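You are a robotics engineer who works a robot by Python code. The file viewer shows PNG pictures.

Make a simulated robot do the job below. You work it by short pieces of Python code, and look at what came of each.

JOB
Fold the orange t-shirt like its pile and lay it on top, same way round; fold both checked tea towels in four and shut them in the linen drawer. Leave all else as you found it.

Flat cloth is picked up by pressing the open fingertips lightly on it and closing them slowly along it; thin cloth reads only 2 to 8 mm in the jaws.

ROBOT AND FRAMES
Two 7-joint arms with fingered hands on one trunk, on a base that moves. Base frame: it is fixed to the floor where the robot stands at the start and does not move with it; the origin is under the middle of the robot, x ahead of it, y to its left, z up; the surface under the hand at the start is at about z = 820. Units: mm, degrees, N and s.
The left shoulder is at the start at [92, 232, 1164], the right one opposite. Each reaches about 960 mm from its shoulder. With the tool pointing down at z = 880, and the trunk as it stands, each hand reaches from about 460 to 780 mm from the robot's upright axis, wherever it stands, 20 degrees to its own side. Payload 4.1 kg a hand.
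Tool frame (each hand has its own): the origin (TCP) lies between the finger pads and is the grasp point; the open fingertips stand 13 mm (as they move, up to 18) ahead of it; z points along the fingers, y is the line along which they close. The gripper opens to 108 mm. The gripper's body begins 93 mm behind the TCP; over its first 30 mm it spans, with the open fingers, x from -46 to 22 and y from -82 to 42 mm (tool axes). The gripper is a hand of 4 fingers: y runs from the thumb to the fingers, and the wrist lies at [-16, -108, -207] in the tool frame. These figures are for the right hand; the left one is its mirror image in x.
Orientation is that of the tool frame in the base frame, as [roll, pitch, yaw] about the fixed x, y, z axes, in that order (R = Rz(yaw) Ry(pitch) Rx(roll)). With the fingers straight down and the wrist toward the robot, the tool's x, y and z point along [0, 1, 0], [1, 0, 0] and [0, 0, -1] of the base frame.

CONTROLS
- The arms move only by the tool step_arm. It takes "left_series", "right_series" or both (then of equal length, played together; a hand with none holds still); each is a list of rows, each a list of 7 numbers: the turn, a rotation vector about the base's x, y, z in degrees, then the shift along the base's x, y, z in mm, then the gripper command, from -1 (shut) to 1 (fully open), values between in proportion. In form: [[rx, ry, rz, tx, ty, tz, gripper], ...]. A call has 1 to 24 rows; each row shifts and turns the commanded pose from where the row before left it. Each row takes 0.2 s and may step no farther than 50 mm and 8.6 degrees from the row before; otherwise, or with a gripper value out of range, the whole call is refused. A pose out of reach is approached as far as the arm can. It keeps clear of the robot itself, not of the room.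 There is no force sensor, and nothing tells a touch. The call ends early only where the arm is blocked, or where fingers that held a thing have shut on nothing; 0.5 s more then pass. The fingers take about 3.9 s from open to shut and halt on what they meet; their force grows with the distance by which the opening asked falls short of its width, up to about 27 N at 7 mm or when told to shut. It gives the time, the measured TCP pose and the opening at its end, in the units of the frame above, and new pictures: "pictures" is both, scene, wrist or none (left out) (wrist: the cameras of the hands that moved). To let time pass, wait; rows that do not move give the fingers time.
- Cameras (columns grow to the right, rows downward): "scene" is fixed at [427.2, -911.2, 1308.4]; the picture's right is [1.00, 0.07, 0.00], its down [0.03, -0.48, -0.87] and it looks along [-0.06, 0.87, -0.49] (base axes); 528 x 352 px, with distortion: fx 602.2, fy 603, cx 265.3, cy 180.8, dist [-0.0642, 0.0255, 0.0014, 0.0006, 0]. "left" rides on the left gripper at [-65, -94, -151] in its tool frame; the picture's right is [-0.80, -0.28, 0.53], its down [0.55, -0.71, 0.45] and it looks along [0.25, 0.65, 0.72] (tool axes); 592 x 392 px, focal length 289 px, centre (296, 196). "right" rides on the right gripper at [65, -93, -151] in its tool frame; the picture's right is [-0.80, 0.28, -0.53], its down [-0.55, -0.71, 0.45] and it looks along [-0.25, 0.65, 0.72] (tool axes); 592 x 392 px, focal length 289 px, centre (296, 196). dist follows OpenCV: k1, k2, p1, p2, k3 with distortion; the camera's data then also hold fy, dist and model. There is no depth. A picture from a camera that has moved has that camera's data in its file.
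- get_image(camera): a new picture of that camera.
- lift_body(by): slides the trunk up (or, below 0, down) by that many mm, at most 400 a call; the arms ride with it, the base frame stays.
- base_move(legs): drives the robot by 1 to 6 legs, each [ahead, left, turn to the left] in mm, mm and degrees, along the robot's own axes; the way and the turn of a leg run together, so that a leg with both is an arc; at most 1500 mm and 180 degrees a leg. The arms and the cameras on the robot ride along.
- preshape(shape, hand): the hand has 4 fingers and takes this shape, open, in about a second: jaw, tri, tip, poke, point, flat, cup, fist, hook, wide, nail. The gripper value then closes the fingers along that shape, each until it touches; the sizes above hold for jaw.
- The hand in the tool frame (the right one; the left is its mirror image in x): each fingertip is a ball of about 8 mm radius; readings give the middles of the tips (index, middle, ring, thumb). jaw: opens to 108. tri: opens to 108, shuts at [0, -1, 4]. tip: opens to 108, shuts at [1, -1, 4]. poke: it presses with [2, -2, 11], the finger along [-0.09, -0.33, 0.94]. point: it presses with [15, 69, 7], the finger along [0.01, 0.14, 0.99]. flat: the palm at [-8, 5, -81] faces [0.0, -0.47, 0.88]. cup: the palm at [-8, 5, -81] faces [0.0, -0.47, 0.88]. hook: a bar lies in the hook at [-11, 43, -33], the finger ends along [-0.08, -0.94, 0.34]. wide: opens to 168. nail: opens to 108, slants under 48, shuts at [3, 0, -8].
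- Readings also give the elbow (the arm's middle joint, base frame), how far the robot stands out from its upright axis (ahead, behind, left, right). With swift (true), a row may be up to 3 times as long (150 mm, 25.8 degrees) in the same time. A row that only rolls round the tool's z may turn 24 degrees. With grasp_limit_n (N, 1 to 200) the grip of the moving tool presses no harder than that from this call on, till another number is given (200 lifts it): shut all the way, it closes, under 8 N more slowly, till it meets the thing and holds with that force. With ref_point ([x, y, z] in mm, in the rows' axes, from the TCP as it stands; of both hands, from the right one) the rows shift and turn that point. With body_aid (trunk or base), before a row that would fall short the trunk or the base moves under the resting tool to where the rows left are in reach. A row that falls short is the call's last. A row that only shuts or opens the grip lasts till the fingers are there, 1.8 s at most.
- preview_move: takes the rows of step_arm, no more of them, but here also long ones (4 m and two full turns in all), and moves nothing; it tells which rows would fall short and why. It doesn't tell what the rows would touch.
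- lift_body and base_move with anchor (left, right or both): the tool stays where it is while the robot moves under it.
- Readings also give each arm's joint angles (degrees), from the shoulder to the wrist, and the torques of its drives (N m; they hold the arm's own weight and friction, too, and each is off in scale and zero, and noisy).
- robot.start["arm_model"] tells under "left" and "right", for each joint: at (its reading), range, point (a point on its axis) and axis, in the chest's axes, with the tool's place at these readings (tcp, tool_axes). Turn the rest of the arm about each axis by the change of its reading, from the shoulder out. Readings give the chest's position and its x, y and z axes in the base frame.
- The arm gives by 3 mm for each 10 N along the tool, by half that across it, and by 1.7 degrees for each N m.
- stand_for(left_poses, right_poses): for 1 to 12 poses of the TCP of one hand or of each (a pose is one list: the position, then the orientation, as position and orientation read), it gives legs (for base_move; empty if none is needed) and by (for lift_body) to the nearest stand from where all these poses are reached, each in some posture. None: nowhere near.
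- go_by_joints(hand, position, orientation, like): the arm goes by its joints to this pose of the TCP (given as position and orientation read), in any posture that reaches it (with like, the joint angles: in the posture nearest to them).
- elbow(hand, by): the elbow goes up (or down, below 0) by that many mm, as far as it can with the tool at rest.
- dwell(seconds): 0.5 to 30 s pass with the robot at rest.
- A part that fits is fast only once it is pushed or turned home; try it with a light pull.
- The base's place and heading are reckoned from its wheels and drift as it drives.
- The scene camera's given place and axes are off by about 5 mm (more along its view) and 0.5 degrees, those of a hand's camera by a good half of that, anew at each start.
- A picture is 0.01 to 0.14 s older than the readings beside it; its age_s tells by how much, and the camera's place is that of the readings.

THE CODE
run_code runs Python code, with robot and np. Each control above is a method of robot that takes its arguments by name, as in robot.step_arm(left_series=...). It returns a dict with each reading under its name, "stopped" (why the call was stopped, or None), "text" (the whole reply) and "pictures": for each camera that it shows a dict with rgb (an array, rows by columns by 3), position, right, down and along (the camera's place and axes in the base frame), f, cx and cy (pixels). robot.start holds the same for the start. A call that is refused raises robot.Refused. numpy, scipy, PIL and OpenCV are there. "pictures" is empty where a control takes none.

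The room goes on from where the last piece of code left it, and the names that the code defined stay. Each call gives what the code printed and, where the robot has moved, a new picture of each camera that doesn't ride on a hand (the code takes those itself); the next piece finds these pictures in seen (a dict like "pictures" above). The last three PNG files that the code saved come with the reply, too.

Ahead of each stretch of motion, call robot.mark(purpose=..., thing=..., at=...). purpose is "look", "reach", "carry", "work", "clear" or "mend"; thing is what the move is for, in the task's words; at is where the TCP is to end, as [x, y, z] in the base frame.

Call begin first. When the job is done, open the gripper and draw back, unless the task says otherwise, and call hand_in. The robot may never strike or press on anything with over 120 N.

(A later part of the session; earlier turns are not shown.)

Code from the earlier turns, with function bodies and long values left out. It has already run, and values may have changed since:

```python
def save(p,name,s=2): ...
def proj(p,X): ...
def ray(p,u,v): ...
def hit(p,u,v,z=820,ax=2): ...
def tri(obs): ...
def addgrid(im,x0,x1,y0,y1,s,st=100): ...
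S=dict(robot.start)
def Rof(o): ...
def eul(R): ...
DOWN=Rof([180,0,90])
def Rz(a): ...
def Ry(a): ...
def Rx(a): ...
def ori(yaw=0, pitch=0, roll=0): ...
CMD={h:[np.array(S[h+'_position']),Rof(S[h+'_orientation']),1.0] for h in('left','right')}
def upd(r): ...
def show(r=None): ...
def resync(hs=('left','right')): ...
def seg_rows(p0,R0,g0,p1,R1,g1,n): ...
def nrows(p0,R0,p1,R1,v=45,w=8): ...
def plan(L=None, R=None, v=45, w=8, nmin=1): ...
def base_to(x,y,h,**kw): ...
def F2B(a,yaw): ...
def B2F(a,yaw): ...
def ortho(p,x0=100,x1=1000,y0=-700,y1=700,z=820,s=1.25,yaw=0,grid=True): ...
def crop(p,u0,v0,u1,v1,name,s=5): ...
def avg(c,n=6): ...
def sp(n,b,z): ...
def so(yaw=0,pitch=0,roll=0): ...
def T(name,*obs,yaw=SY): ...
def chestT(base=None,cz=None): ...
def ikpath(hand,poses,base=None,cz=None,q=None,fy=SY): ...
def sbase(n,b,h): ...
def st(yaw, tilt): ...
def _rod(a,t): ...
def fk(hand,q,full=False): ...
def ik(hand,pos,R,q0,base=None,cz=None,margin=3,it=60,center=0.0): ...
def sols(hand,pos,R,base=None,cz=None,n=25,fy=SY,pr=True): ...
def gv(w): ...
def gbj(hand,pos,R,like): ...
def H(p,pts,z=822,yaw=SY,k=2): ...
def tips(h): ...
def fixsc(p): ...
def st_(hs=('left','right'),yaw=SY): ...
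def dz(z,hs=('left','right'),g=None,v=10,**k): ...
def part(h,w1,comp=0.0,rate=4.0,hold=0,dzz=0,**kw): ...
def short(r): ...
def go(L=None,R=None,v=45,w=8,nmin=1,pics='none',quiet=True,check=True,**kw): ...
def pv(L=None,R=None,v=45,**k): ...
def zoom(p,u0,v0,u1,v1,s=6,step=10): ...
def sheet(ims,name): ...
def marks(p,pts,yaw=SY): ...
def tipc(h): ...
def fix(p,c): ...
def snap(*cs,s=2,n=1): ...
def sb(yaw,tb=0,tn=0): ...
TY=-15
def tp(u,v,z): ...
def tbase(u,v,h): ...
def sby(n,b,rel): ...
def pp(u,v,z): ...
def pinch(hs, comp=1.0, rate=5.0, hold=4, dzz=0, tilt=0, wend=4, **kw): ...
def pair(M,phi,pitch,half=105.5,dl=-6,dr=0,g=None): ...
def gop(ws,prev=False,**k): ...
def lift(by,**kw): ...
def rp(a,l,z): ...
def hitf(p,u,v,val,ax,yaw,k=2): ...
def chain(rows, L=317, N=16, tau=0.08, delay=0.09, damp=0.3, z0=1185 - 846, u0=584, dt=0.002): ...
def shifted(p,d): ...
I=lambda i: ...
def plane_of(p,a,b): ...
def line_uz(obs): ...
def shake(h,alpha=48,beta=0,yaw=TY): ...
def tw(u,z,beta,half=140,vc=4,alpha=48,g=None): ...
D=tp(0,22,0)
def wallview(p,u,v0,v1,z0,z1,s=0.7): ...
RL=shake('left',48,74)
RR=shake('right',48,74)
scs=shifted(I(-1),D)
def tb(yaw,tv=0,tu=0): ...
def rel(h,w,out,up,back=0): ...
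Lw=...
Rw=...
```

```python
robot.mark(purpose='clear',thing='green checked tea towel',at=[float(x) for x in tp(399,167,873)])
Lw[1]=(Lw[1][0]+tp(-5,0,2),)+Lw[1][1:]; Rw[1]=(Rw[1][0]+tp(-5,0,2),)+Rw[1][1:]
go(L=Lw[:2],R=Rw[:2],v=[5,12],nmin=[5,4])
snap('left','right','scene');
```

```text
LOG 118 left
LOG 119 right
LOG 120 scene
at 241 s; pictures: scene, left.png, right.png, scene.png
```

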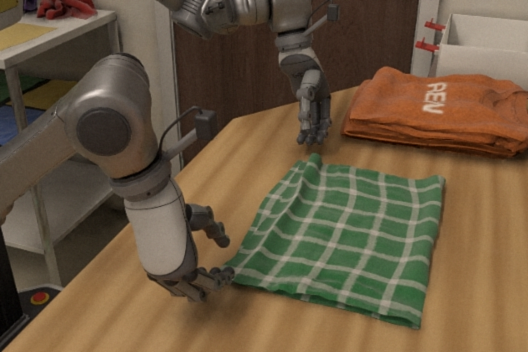

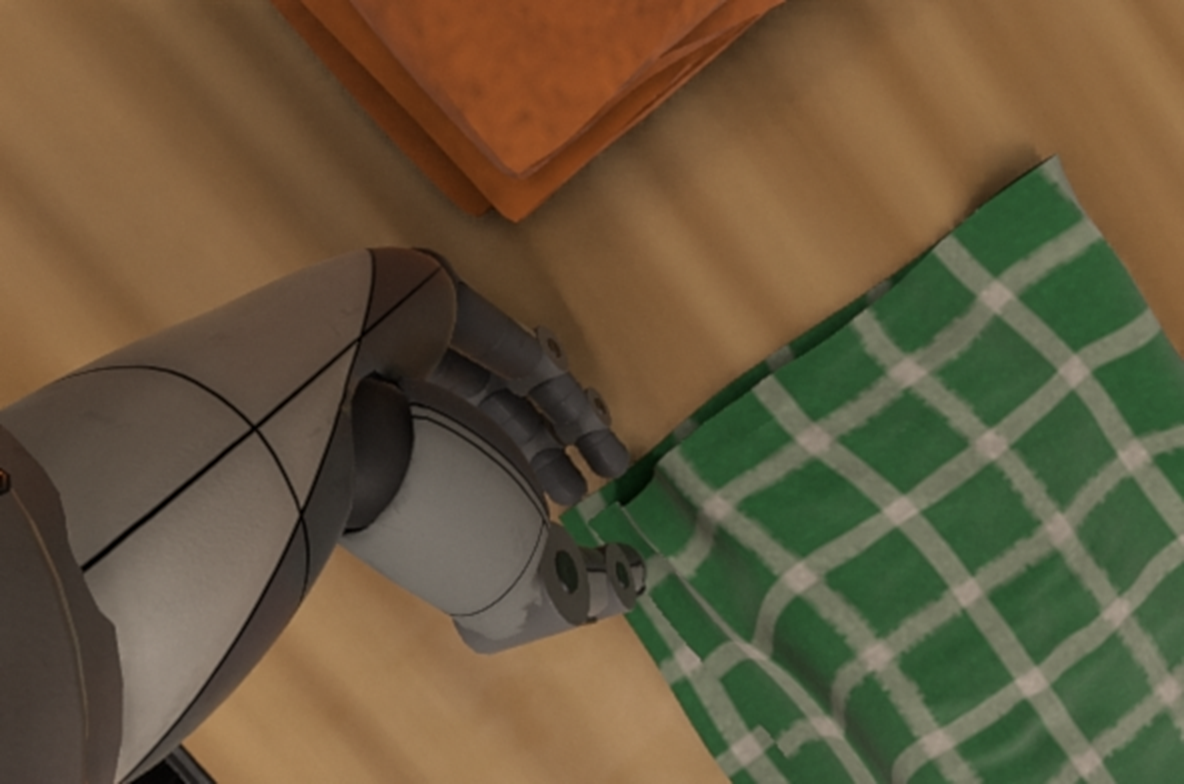

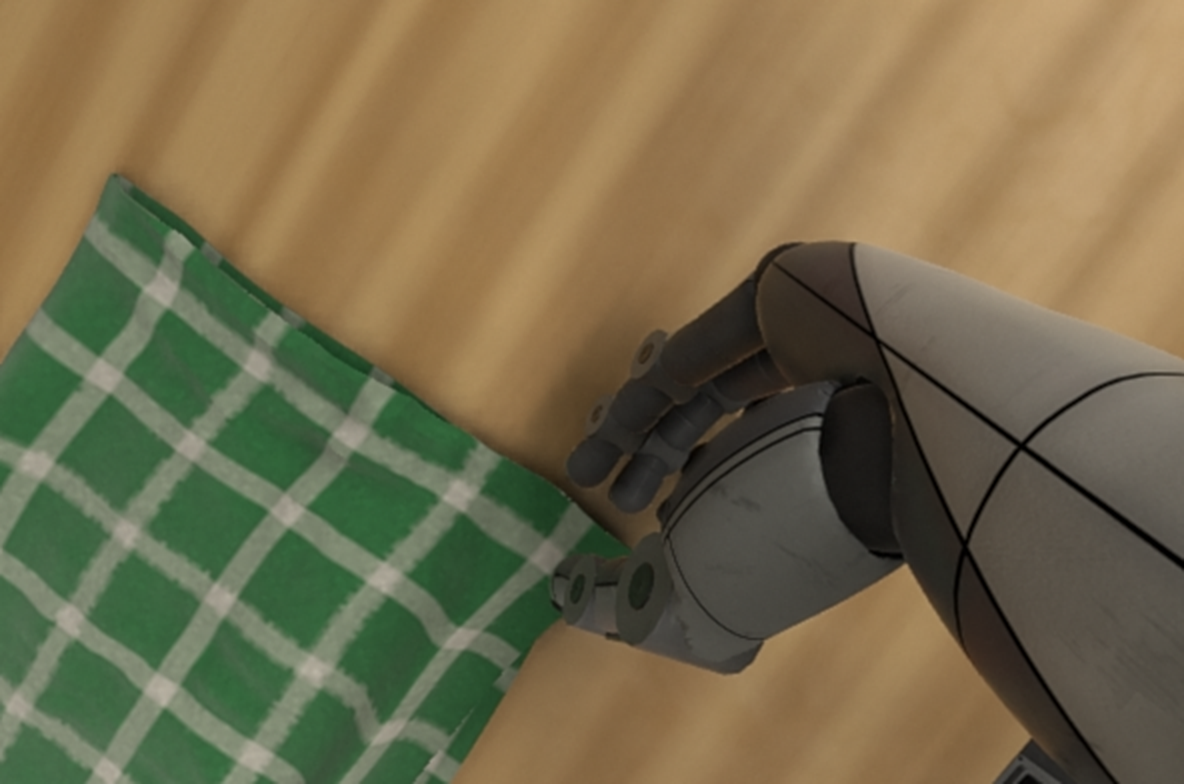

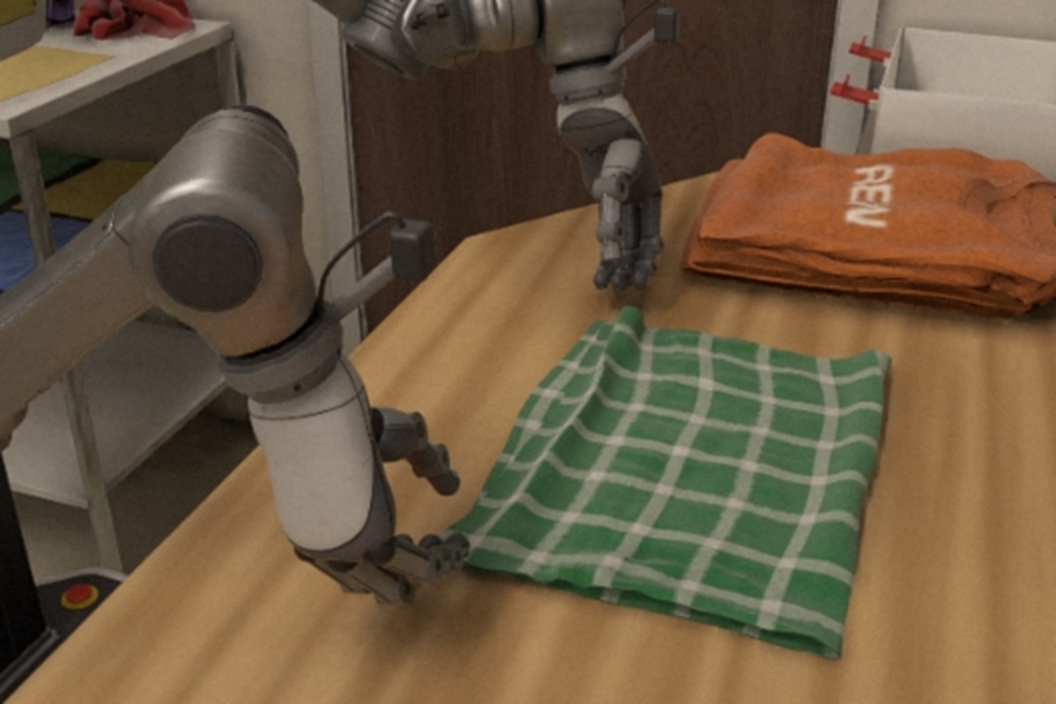

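```python
scs=shifted(I(120),D)
sheet([ortho(scs,330,700,-240,230,824,0.8,TY),ortho(I(118),330,700,-240,230,824,0.8,TY),ortho(I(119),330,700,-240,230,824,0.8,TY)],'z.png')
sheet([zoom(I(120),240,140,360,260,6),zoom(I(118),270,200,430,392,4)],'z2.png')
```

```text
at 241 s; pictures: z.png, z2.png
```

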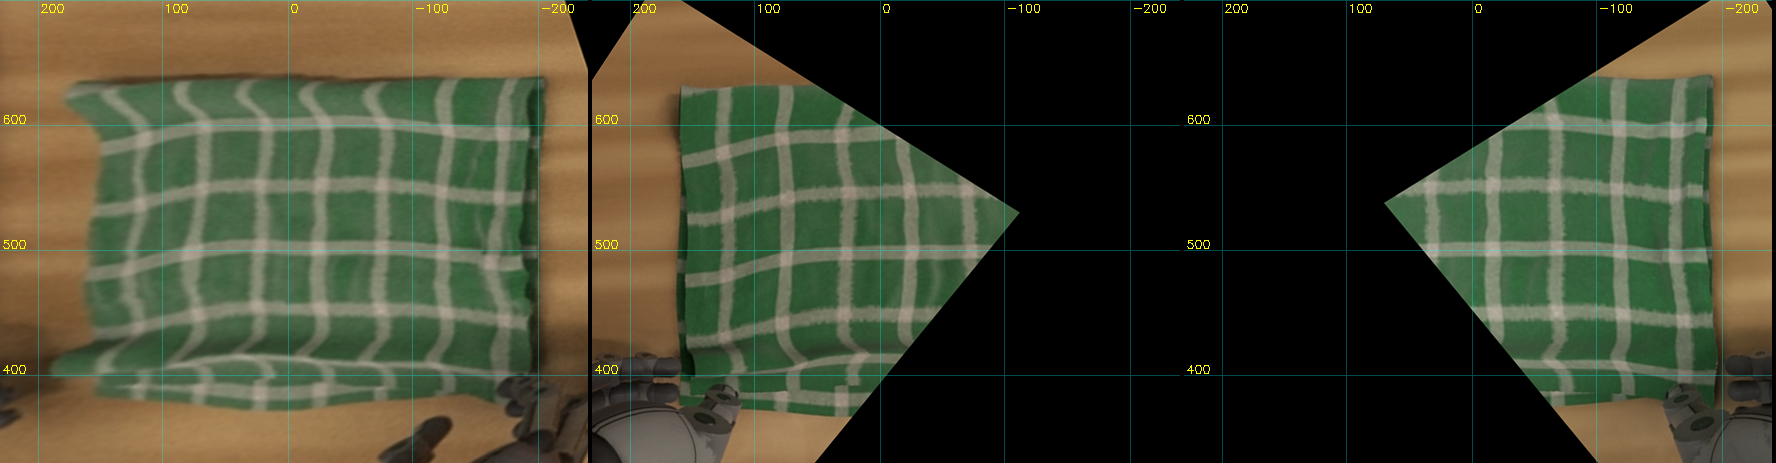

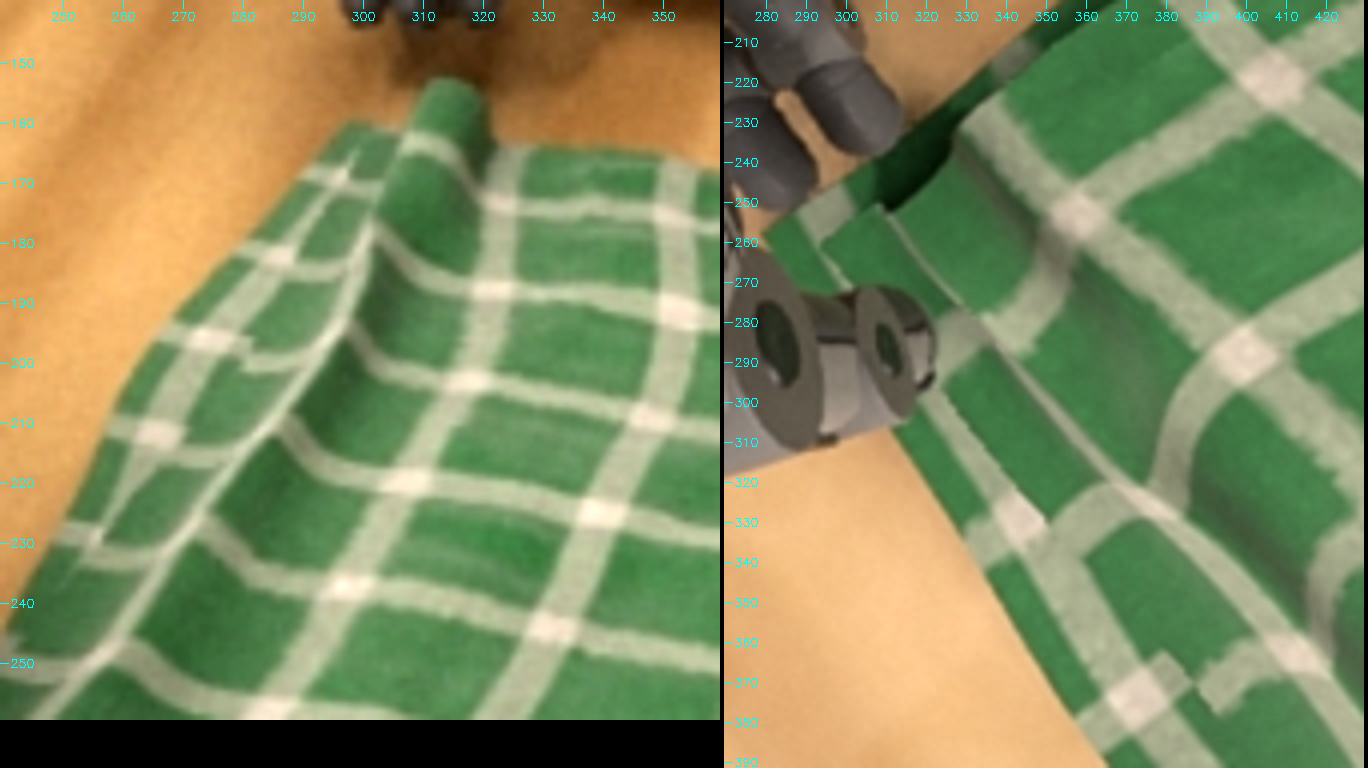

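```python
import linecache
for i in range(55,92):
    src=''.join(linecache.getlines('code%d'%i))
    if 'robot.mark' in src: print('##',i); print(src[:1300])
for bu,bv,cz in ((-100,-10,1221),):
    print('---',bu,bv,cz)
    b=tbase(bu,bv,-15)
    ikpath('left',[(tp(450,200,900),shake('left',48,80)),(tp(600,160,900),tb(0)),(tp(610,140,833),tb(-85)),(tp(610,0,930),tb(-85,15)),(tp(610,-145,840),tb(-85,30)),(tp(610,-200,840),tb(-85,0))],base=b,cz=cz,fy=TY)
    ikpath('right',[(tp(500,-150,950),tb(0)),(tp(410,140,833),tb(85)),(tp(410,0,930),tb(85,15)),(tp(410,-145,840),tb(85,30)),(tp(410,-200,840),tb(85,0))],base=b,cz=cz,fy=TY)
```

```text
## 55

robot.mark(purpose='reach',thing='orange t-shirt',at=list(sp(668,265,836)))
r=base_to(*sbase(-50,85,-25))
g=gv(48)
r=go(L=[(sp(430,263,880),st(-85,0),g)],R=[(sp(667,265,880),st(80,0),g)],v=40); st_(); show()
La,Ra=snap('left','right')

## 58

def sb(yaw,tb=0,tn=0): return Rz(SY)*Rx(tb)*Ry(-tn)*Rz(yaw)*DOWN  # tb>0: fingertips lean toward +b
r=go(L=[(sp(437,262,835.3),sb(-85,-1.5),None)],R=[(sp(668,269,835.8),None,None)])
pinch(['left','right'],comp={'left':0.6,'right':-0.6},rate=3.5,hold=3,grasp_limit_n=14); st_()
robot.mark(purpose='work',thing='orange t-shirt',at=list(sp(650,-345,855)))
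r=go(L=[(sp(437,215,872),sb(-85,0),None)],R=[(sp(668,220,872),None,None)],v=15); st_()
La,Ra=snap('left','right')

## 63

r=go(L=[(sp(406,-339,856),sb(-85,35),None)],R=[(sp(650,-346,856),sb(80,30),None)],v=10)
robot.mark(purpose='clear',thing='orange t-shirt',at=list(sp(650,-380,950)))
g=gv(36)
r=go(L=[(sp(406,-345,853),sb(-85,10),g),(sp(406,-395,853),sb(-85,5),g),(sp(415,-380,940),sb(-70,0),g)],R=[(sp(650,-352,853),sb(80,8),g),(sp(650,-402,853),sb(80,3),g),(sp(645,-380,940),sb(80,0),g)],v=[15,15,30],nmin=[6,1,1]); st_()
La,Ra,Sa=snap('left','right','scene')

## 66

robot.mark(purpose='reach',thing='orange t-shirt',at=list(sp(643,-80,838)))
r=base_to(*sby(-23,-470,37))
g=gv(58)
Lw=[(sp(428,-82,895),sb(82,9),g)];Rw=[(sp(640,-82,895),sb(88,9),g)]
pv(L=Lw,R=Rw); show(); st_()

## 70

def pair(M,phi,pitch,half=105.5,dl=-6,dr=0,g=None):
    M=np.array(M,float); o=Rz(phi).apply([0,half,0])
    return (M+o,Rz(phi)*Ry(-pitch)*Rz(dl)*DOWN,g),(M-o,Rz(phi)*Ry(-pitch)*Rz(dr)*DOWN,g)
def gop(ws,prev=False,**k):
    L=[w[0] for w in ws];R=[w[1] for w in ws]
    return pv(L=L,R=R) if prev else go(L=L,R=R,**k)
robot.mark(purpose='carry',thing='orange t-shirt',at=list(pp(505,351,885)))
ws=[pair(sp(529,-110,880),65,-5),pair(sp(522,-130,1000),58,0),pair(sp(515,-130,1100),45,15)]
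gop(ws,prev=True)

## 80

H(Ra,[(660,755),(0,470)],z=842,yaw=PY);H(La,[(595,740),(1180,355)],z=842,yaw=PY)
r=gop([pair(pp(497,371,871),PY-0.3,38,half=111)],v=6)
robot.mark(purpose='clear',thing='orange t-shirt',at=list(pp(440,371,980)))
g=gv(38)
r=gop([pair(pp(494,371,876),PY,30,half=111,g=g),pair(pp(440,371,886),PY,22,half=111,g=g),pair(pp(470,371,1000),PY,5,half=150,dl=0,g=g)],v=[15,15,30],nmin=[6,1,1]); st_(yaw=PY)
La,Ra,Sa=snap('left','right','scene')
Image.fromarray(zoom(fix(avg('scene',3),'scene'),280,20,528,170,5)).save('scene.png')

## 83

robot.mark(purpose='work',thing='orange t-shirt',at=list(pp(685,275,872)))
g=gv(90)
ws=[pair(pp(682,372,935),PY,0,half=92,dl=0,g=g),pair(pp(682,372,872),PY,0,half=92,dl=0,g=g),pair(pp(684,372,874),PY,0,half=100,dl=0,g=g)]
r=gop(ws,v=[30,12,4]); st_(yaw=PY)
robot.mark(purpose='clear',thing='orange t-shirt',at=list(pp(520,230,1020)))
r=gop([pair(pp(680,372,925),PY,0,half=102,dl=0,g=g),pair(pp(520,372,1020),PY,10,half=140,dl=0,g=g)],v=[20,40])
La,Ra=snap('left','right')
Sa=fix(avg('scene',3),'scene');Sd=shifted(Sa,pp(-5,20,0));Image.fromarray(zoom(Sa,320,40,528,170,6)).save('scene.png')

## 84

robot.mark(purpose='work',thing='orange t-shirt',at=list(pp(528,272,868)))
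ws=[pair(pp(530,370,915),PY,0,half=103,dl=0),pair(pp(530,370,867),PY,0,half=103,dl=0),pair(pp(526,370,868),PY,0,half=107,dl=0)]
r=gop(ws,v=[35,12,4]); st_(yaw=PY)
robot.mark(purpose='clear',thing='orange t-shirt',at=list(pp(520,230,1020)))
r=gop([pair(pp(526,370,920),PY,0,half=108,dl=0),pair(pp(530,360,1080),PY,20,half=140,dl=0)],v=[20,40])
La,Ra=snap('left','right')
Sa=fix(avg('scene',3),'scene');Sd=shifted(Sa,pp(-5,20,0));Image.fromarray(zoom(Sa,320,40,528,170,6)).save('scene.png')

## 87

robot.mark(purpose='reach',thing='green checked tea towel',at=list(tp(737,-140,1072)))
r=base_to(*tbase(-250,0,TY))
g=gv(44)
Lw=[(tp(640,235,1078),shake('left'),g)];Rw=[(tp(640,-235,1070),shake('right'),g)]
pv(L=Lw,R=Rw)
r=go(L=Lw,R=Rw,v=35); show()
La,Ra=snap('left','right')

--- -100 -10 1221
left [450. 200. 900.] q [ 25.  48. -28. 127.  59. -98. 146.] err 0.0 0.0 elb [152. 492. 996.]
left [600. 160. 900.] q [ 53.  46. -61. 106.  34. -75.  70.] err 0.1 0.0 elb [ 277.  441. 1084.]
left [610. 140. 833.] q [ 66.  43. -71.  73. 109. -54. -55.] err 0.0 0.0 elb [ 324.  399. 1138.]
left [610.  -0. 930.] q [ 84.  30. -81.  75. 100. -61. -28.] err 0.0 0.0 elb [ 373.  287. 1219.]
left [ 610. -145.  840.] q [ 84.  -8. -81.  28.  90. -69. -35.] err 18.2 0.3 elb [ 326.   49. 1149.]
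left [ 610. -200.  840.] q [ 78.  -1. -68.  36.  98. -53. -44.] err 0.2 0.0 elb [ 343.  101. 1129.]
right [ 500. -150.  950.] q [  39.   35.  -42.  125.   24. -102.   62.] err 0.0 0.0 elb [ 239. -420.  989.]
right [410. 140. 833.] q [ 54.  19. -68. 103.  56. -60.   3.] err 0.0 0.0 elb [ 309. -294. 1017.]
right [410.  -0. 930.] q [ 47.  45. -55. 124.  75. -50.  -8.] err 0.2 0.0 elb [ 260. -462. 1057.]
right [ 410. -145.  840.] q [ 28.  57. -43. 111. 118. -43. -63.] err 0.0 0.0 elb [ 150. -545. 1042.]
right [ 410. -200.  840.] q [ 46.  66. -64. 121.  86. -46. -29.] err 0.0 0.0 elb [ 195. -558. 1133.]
at 241 s; pictures: none, as the robot has not moved
```

```python
for bu,bv,cz in ((-95,-70,1221),):
    print('---',bu,bv,cz)
    b=tbase(bu,bv,-15)
    ikpath('left',[(tp(450,200,900),shake('left',48,80)),(tp(600,160,900),tb(0)),(tp(605,140,833),tb(-85)),(tp(605,0,930),tb(-85,15)),(tp(605,-145,840),tb(-85,30)),(tp(605,-200,840),tb(-85,0))],base=b,cz=cz,fy=TY)
    ikpath('right',[(tp(500,-150,950),tb(0)),(tp(410,140,833),tb(85)),(tp(410,0,930),tb(85,15)),(tp(410,-145,840),tb(85,30)),(tp(410,-200,840),tb(85,0))],base=b,cz=cz,fy=TY)
print(S['text'][-1500:])
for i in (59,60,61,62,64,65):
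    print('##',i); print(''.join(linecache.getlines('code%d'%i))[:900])
```

```text
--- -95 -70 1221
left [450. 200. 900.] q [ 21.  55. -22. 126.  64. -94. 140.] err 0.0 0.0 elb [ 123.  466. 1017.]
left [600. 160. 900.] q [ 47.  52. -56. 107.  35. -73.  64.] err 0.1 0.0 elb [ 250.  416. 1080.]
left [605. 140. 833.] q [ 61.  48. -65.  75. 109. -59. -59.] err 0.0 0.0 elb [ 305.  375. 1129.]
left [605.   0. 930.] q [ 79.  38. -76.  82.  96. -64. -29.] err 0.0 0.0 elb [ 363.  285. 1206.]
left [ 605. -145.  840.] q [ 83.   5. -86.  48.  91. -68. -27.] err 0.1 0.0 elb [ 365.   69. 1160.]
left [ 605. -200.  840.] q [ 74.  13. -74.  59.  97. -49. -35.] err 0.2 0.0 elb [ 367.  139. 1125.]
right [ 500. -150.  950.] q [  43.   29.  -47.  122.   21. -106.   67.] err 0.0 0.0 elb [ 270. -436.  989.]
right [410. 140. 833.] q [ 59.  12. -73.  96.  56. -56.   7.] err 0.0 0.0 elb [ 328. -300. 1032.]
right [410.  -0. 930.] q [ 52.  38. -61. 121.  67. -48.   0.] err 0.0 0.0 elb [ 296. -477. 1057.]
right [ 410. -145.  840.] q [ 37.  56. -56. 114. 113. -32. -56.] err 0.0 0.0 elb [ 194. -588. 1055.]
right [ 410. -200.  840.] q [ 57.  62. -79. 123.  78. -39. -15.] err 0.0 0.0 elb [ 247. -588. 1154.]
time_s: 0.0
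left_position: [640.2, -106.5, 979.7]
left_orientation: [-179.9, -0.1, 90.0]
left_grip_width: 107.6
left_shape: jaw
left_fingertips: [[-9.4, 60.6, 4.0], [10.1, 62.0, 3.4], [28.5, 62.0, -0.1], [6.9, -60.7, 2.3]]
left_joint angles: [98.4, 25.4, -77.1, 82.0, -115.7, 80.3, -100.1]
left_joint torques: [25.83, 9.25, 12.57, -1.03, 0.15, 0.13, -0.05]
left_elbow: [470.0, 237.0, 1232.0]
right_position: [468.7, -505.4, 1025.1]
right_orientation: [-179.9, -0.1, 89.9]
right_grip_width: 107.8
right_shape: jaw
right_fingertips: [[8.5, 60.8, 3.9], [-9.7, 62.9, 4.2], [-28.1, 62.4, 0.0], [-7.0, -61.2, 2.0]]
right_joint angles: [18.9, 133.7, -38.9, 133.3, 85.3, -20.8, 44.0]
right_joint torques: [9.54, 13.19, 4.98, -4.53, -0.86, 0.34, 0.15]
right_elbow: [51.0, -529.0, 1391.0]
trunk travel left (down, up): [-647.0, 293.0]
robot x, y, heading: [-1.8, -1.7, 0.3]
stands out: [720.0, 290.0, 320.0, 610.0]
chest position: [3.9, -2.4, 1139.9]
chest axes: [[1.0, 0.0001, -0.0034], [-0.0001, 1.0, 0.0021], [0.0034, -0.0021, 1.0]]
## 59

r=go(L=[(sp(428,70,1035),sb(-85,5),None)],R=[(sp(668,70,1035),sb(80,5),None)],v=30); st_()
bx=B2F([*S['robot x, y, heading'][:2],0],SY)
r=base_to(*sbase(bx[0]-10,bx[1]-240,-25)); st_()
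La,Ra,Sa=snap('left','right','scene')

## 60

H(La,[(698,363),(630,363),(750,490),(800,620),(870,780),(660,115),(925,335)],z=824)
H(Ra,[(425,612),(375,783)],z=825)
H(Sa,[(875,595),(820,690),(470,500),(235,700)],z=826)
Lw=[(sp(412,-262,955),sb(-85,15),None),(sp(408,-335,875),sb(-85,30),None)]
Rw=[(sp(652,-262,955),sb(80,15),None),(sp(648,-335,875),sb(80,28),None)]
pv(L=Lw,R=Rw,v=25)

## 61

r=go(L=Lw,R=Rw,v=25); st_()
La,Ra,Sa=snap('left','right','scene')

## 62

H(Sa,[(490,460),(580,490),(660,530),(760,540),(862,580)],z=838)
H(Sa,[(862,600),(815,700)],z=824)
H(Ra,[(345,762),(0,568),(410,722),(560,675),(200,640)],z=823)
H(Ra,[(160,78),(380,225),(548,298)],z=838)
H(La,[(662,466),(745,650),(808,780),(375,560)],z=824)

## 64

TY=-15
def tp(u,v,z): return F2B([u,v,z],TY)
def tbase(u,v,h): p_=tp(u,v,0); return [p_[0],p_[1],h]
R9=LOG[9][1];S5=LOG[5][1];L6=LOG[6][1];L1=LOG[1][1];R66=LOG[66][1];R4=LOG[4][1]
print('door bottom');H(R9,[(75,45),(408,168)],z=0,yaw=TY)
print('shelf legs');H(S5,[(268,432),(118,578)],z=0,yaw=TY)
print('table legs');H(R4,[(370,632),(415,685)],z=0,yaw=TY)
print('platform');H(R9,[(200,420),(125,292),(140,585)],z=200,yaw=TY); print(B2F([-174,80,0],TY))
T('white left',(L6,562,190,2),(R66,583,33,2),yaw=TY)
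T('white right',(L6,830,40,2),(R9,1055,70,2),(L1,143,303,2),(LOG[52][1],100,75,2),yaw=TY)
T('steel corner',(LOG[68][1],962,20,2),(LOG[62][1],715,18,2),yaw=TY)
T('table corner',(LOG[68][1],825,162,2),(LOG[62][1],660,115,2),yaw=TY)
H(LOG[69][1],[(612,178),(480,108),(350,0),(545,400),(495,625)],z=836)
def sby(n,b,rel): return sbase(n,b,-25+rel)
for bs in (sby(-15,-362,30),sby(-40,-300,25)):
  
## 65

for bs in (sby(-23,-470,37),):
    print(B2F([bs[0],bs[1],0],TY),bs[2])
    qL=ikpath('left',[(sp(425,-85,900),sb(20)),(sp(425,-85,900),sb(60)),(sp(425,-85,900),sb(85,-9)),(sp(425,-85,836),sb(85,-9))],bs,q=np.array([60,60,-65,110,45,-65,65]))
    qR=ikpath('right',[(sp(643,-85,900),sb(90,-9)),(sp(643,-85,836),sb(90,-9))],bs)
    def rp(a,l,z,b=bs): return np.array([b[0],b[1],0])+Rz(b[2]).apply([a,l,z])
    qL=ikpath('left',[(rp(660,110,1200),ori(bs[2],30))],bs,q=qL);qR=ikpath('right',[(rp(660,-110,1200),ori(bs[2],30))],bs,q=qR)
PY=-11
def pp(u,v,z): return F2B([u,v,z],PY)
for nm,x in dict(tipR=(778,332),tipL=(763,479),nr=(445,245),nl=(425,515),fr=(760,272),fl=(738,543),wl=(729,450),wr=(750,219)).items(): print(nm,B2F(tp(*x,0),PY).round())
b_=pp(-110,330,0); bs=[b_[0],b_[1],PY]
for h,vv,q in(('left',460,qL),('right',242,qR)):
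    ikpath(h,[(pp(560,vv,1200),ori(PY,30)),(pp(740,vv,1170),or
at 241 s; pictures: none, as the robot has not moved
```

```python
robot.mark(purpose='reach',thing='green checked tea towel',at=[float(x) for x in tp(415,135,835)])
g=gv(46)
Lw=[(tp(400,190,925),tb(50,-28),gv(36)),(tp(420,205,945),tb(0,-5),g),(tp(430,208,940),tb(-45),g),(tp(438,208,925),tb(-85),g)]
Rw=[(tp(390,-215,925),tb(-50,28),gv(36)),(tp(370,-150,945),tb(0,5),g),(tp(330,-50,945),tb(45),g),(tp(285,80,930),tb(85),g)]
go(L=Lw,R=Rw,v=40,w=8.4)
base_to(*tbase(-95,-70,TY))
print(B2F(S['left_position'],TY),B2F(S['right_position'],TY))
snap('left','right','scene');
```

```text
leg [165.7 -69.4   0. ]
t 249.3 stopped: None base [-109.7, -42.9, -15.1] chest z 1221.2
  left [618.8, -21.3, 925.8] [179.8, 0.1, -9.8] w 46.4 q [62.4, 51.9, -55.9, 82.8, 105.8, -66.5, -50.1] elb [386.0, 305.0, 1160.0]
  right [440.1, -107.1, 929.7] [179.8, 0.1, 160.2] w 42.0 q [54.3, 25.8, -52.5, 110.6, 66.1, -72.8, -3.8] elb [201.0, -467.0, 1042.0]
[603.22774697 139.58300501 925.8       ] [452.82347588  10.45560575 929.7       ]
LOG 121 left
LOG 122 right
LOG 123 scene
at 249 s; pictures: scene, left.png, right.png, scene.png
```

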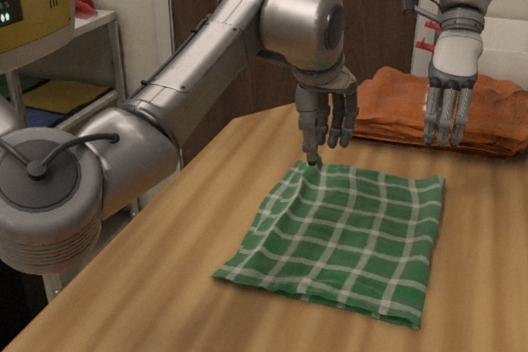

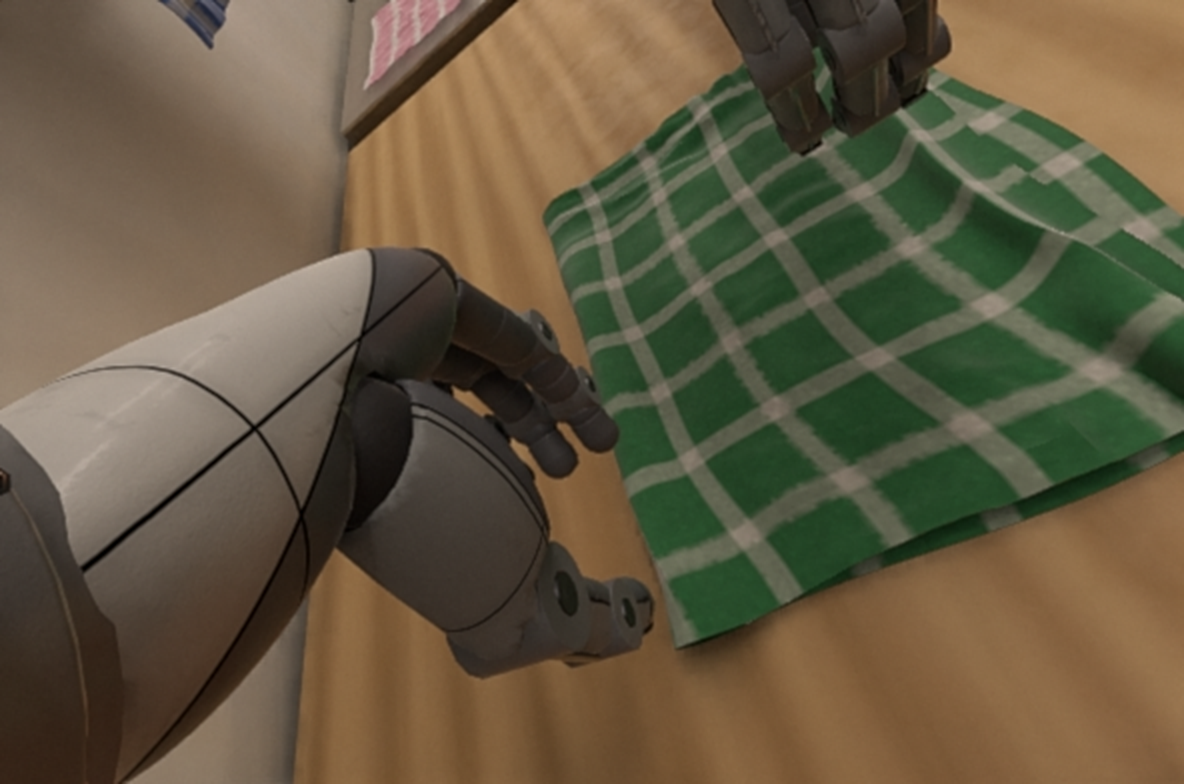

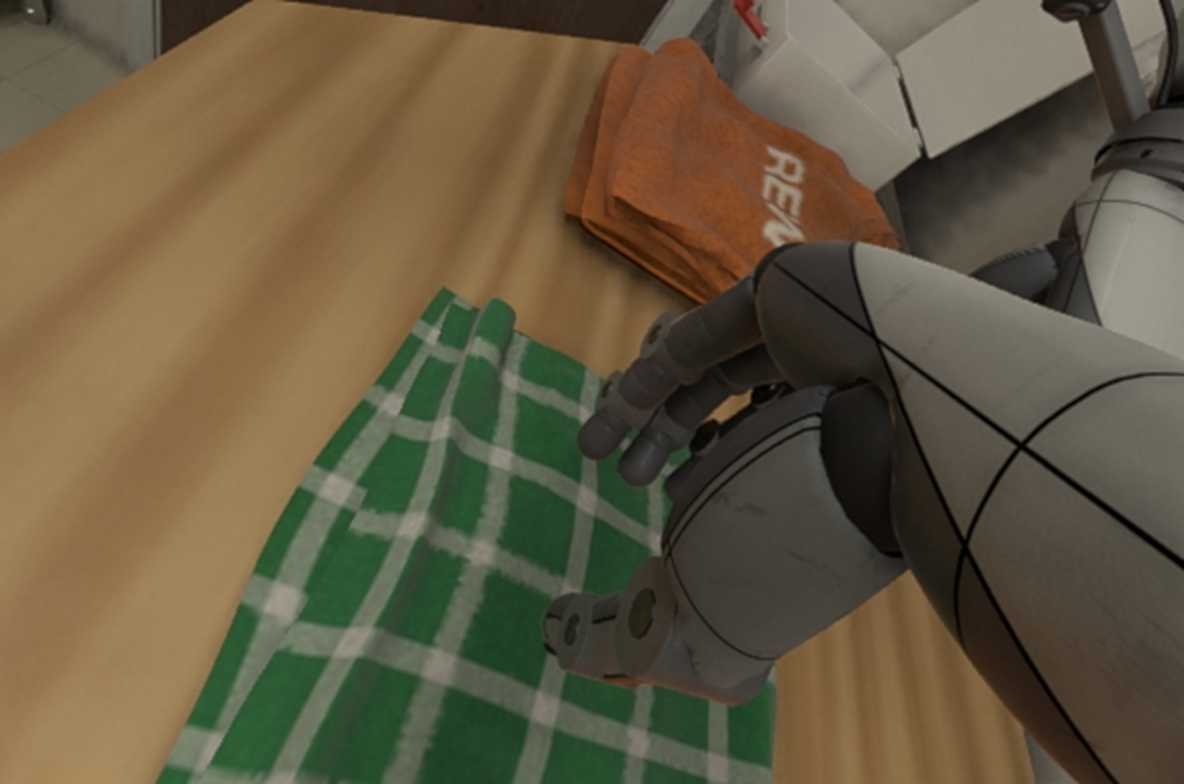

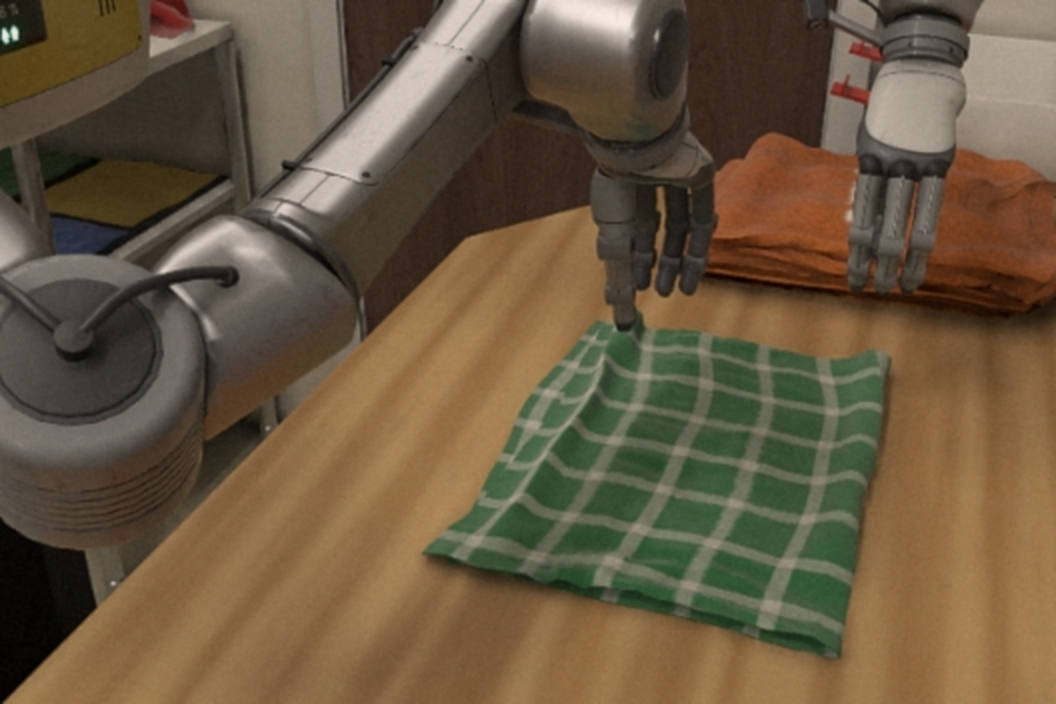

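```python
La,Ra=I(121),I(122)
sheet([ortho(La,330,700,-240,230,823,0.7,TY),ortho(Ra,330,700,-240,230,823,0.7,TY)],'z.png')
print('L bottom edge');H(La,[(1184,450),(1100,485),(1000,528),(870,573),(800,598)],z=821.5,yaw=TY)
print('L top edge');H(La,[(1184,430),(1050,487),(910,540),(800,597)],z=824,yaw=TY)
print('L fold corner');H(La,[(677,648)],z=835,yaw=TY)
print('R');H(Ra,[(445,288),(475,305),(520,332),(595,372)],z=823,yaw=TY)
T('ridge',(Ra,497,299,2),(shifted(I(120),D),630,307,2),yaw=TY)
T('foldcorner',(La,677,648,2),(I(118),1056,156,2),yaw=TY);
```

```text
L bottom edge
[(435, 162), (461, 162), (495, 163), (544, 161), (573, 160)]
L top edge
[(431, 156), (474, 157), (524, 156), (572, 160)]
L fold corner
[(626, 163)]
R
[(376, 160), (396, 161), (426, 161), (480, 165)]
ridge [437.1  59.2 830.6] frame [406.9 170.3 830.6] [array([ 2.5, -0.6]), array([-1.4,  1. ])]
foldcorner [650.2  -8.9 824.9] frame [630.3 159.6 824.9] [array([-0.5, -1.2]), array([-1. , -0.9])]
at 249 s; pictures: z.png
```

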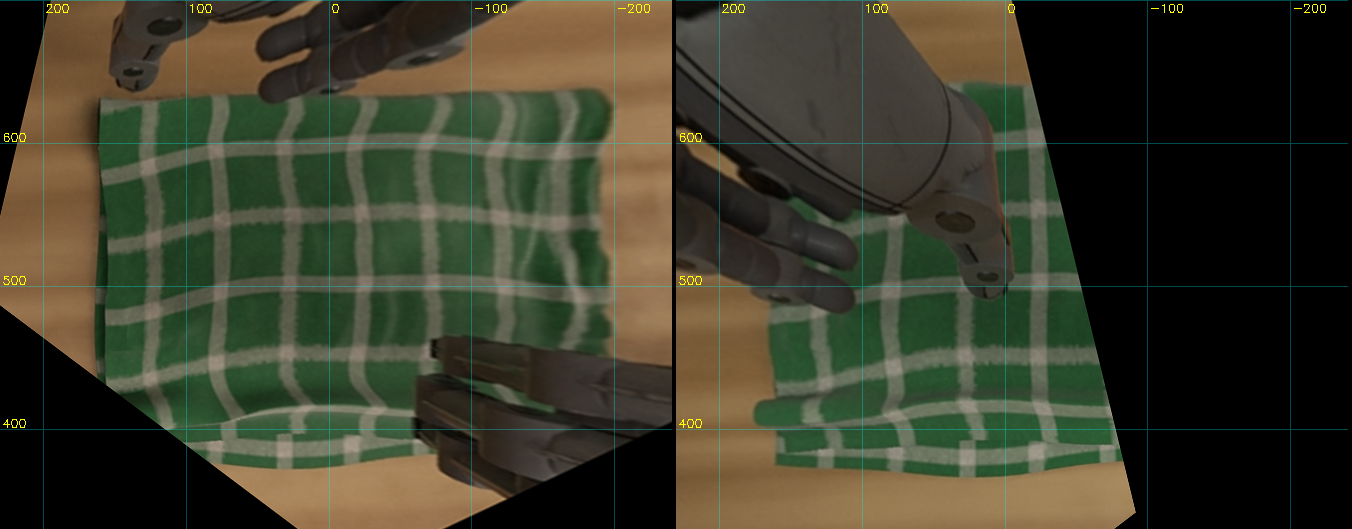

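```python
g=gv(49)
go(L=[(tp(605,128,890),tb(-86,-1.5),g),(tp(605,124,858),None,g)],R=[(tp(430,115,890),tb(89,0),g),(tp(424,127,858),None,g)],v=[30,14])
for h in ('left','right'): print(h,S[h+'_grip_width'],np.round([B2F(t,TY) for t in tips(h)],1))
La,Ra=snap('left','right')
def tipmarks(p,h,z=822): return marks(p,[[*B2F(t,TY)[:2],z] for t in tips(h)],TY)
sheet([ortho(La,350,680,20,220,822,0.5,TY),ortho(Ra,350,680,20,220,822,0.5,TY)],'z.png')
```

```text
left 48.8 [[598.3  91.3 853.4]
 [616.5  92.9 853.6]
 [634.4  95.1 858. ]
 [605.4 157.6 854.2]]
right 46.9 [[415.5 158.9 852.6]
 [433.6 159.1 854. ]
 [451.5 160.1 857.9]
 [427.   93.8 854.9]]
LOG 124 left
LOG 125 right
at 251 s; pictures: scene, left.png, right.png, z.png
```

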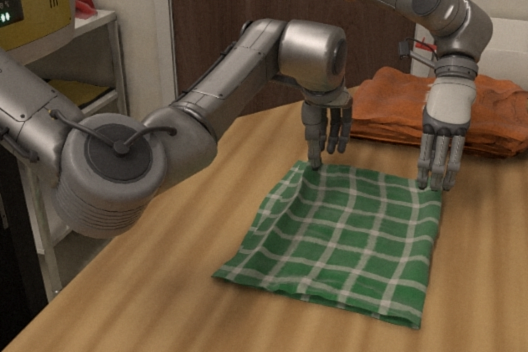

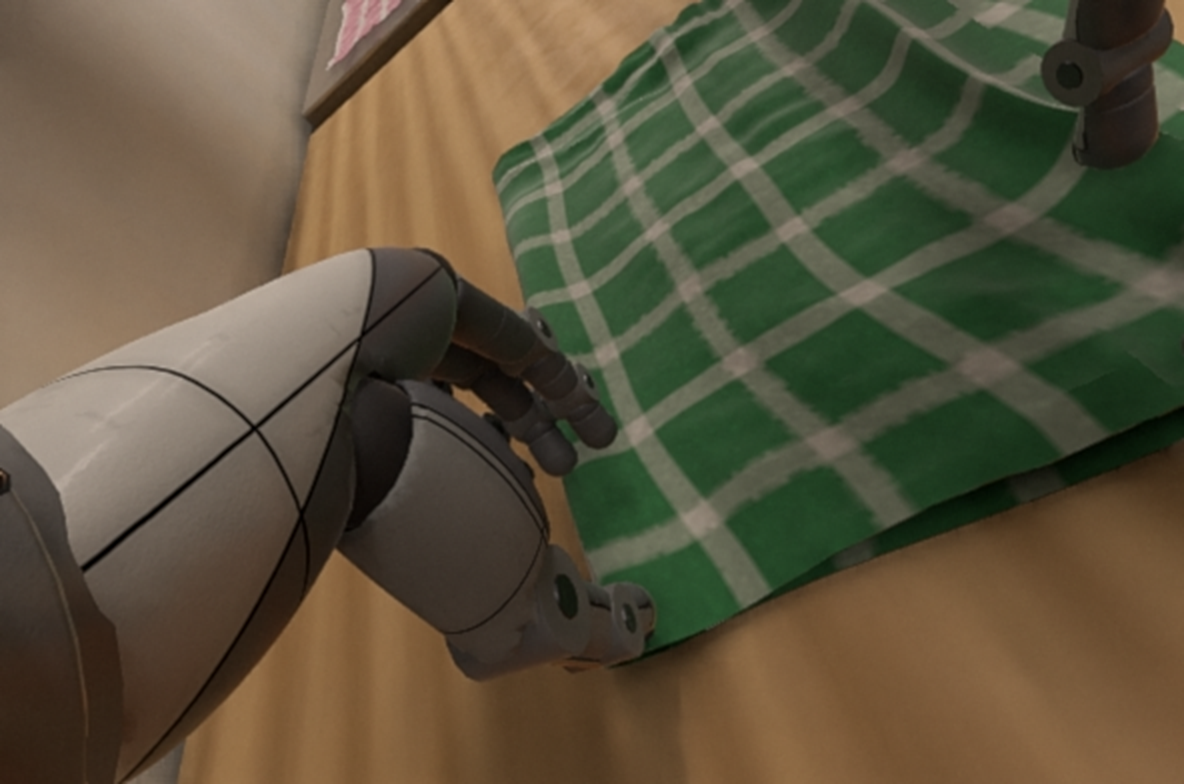

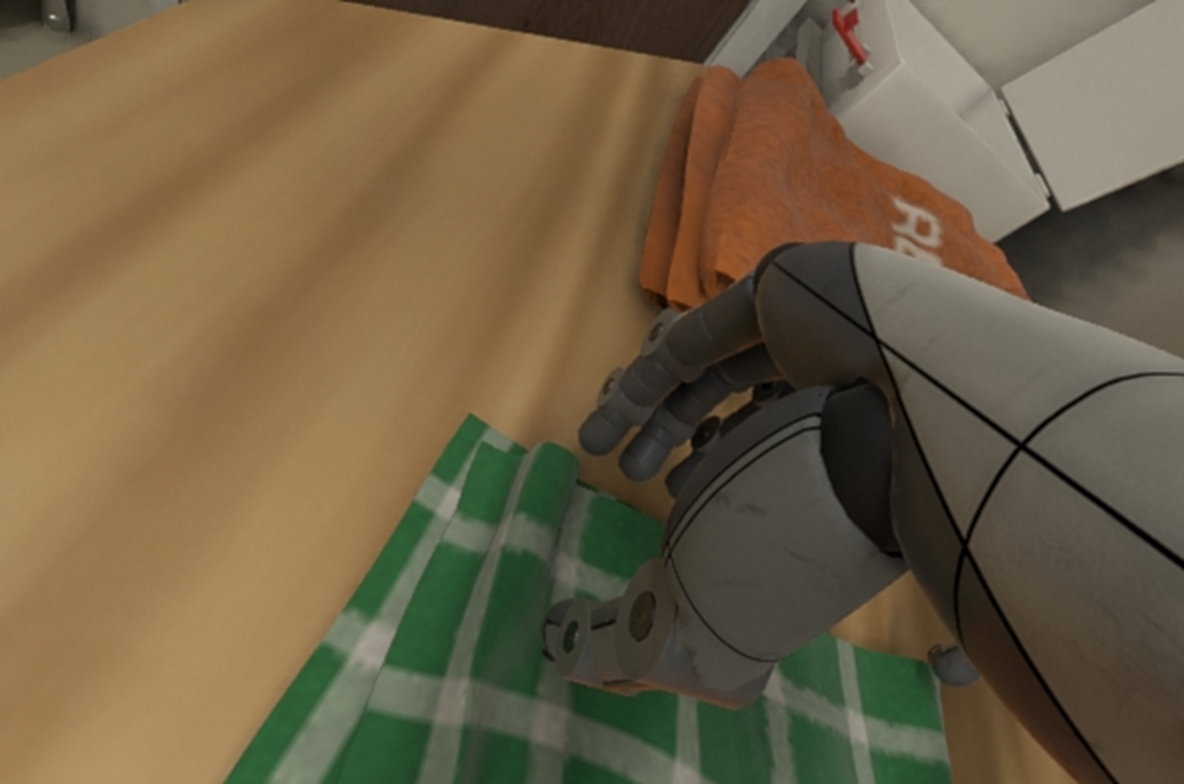

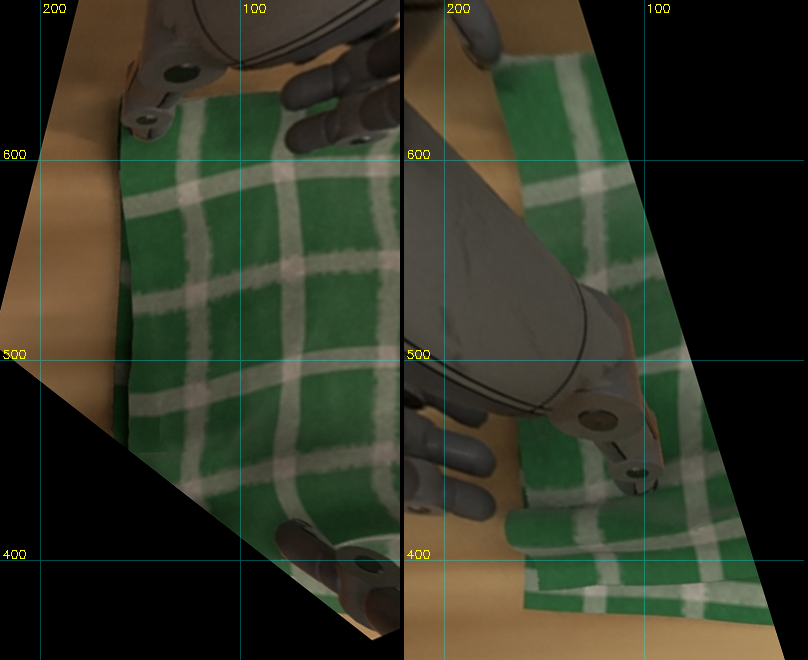

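```python
go(L=[(tp(605,123,845),None,None),(tp(605,122.5,833.5),None,None)],R=[(tp(421,126.5,845),tb(89,-0.5),None),(tp(413,126.5,833.2),None,None)],v=[10,5])
for h in ('left','right'): print(h,S[h+'_grip_width'],np.round([B2F(t,TY) for t in tips(h)],1))
La,Ra=snap('left','right')
```

```text
left 48.8 [[598.9  89.5 830.2]
 [617.   91.2 830.5]
 [634.9  93.4 834.8]
 [606.4 154.4 830.7]]
right 47.3 [[404.9 158.1 829. ]
 [423.  158.3 830.4]
 [440.8 159.3 834.3]
 [416.3  93.  831.7]]
LOG 126 left
LOG 127 right
at 252 s; pictures: scene, left.png, right.png
```

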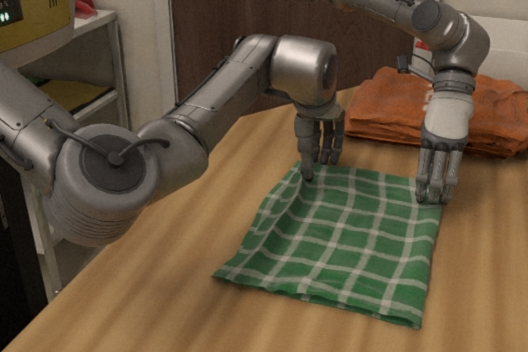

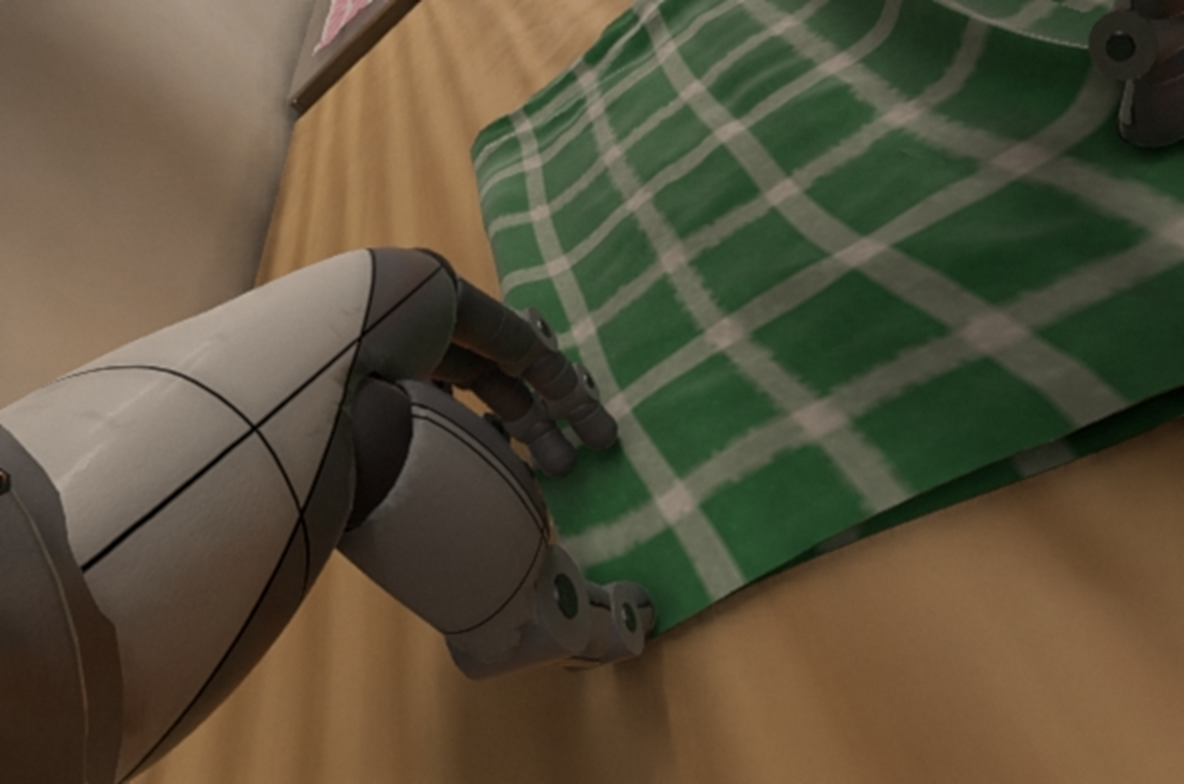

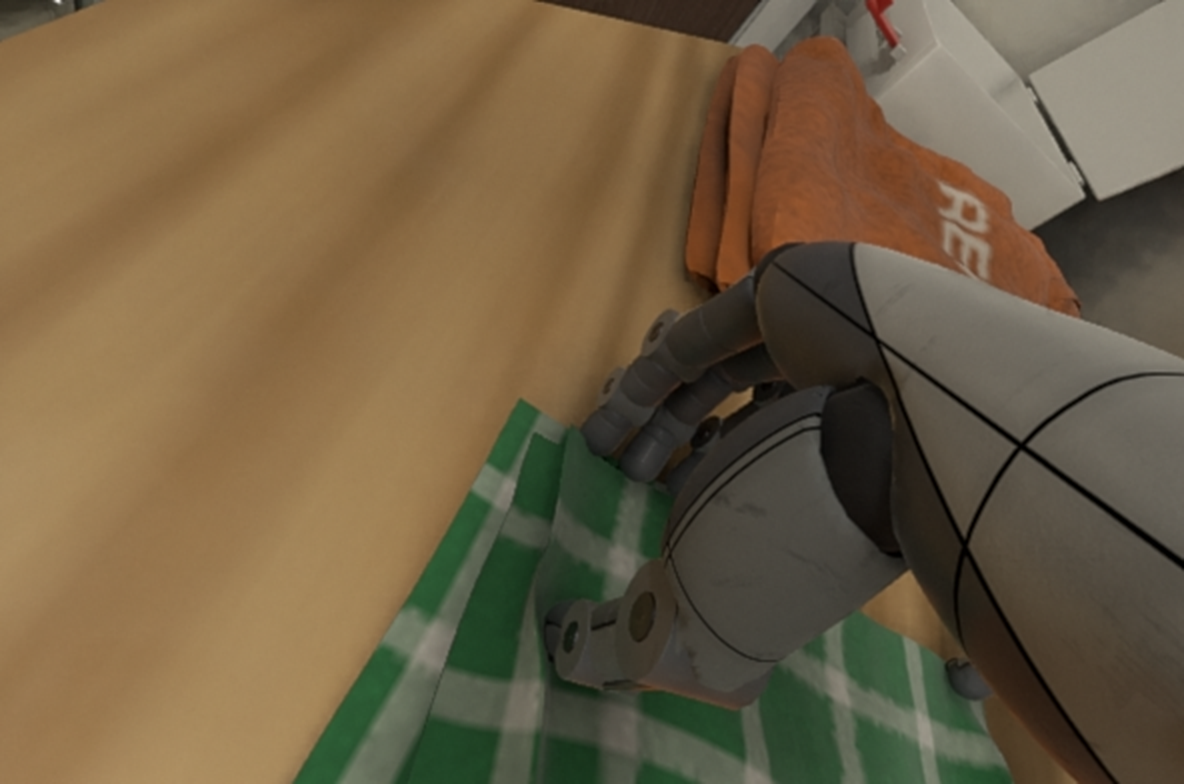

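```python
pinch(['left','right'],comp={'left':0.6,'right':-0.6},rate=3.5,hold=3,grasp_limit_n=12)
print(S['left_grip_width'],S['right_grip_width'],B2F(CMD['left'][0],TY),B2F(CMD['right'][0],TY))
robot.mark(purpose='work',thing='green checked tea towel',at=[float(x) for x in tp(413,-150,840)])
go(L=[(tp(605,92,868),tb(-86,0),None)],R=[(tp(413,96,868),tb(89,0),None)],v=12)
print(S['left_grip_width'],S['right_grip_width'])
La,Ra,Sa=snap('left','right','scene')
```

```text
7.7 10.6 [605.94203364 109.03290779 833.5       ] [412.76438354 113.00205627 833.2       ]
7.0 7.7
LOG 128 left
LOG 129 right
LOG 130 scene
at 260 s; pictures: scene, left.png, right.png, scene.png
```

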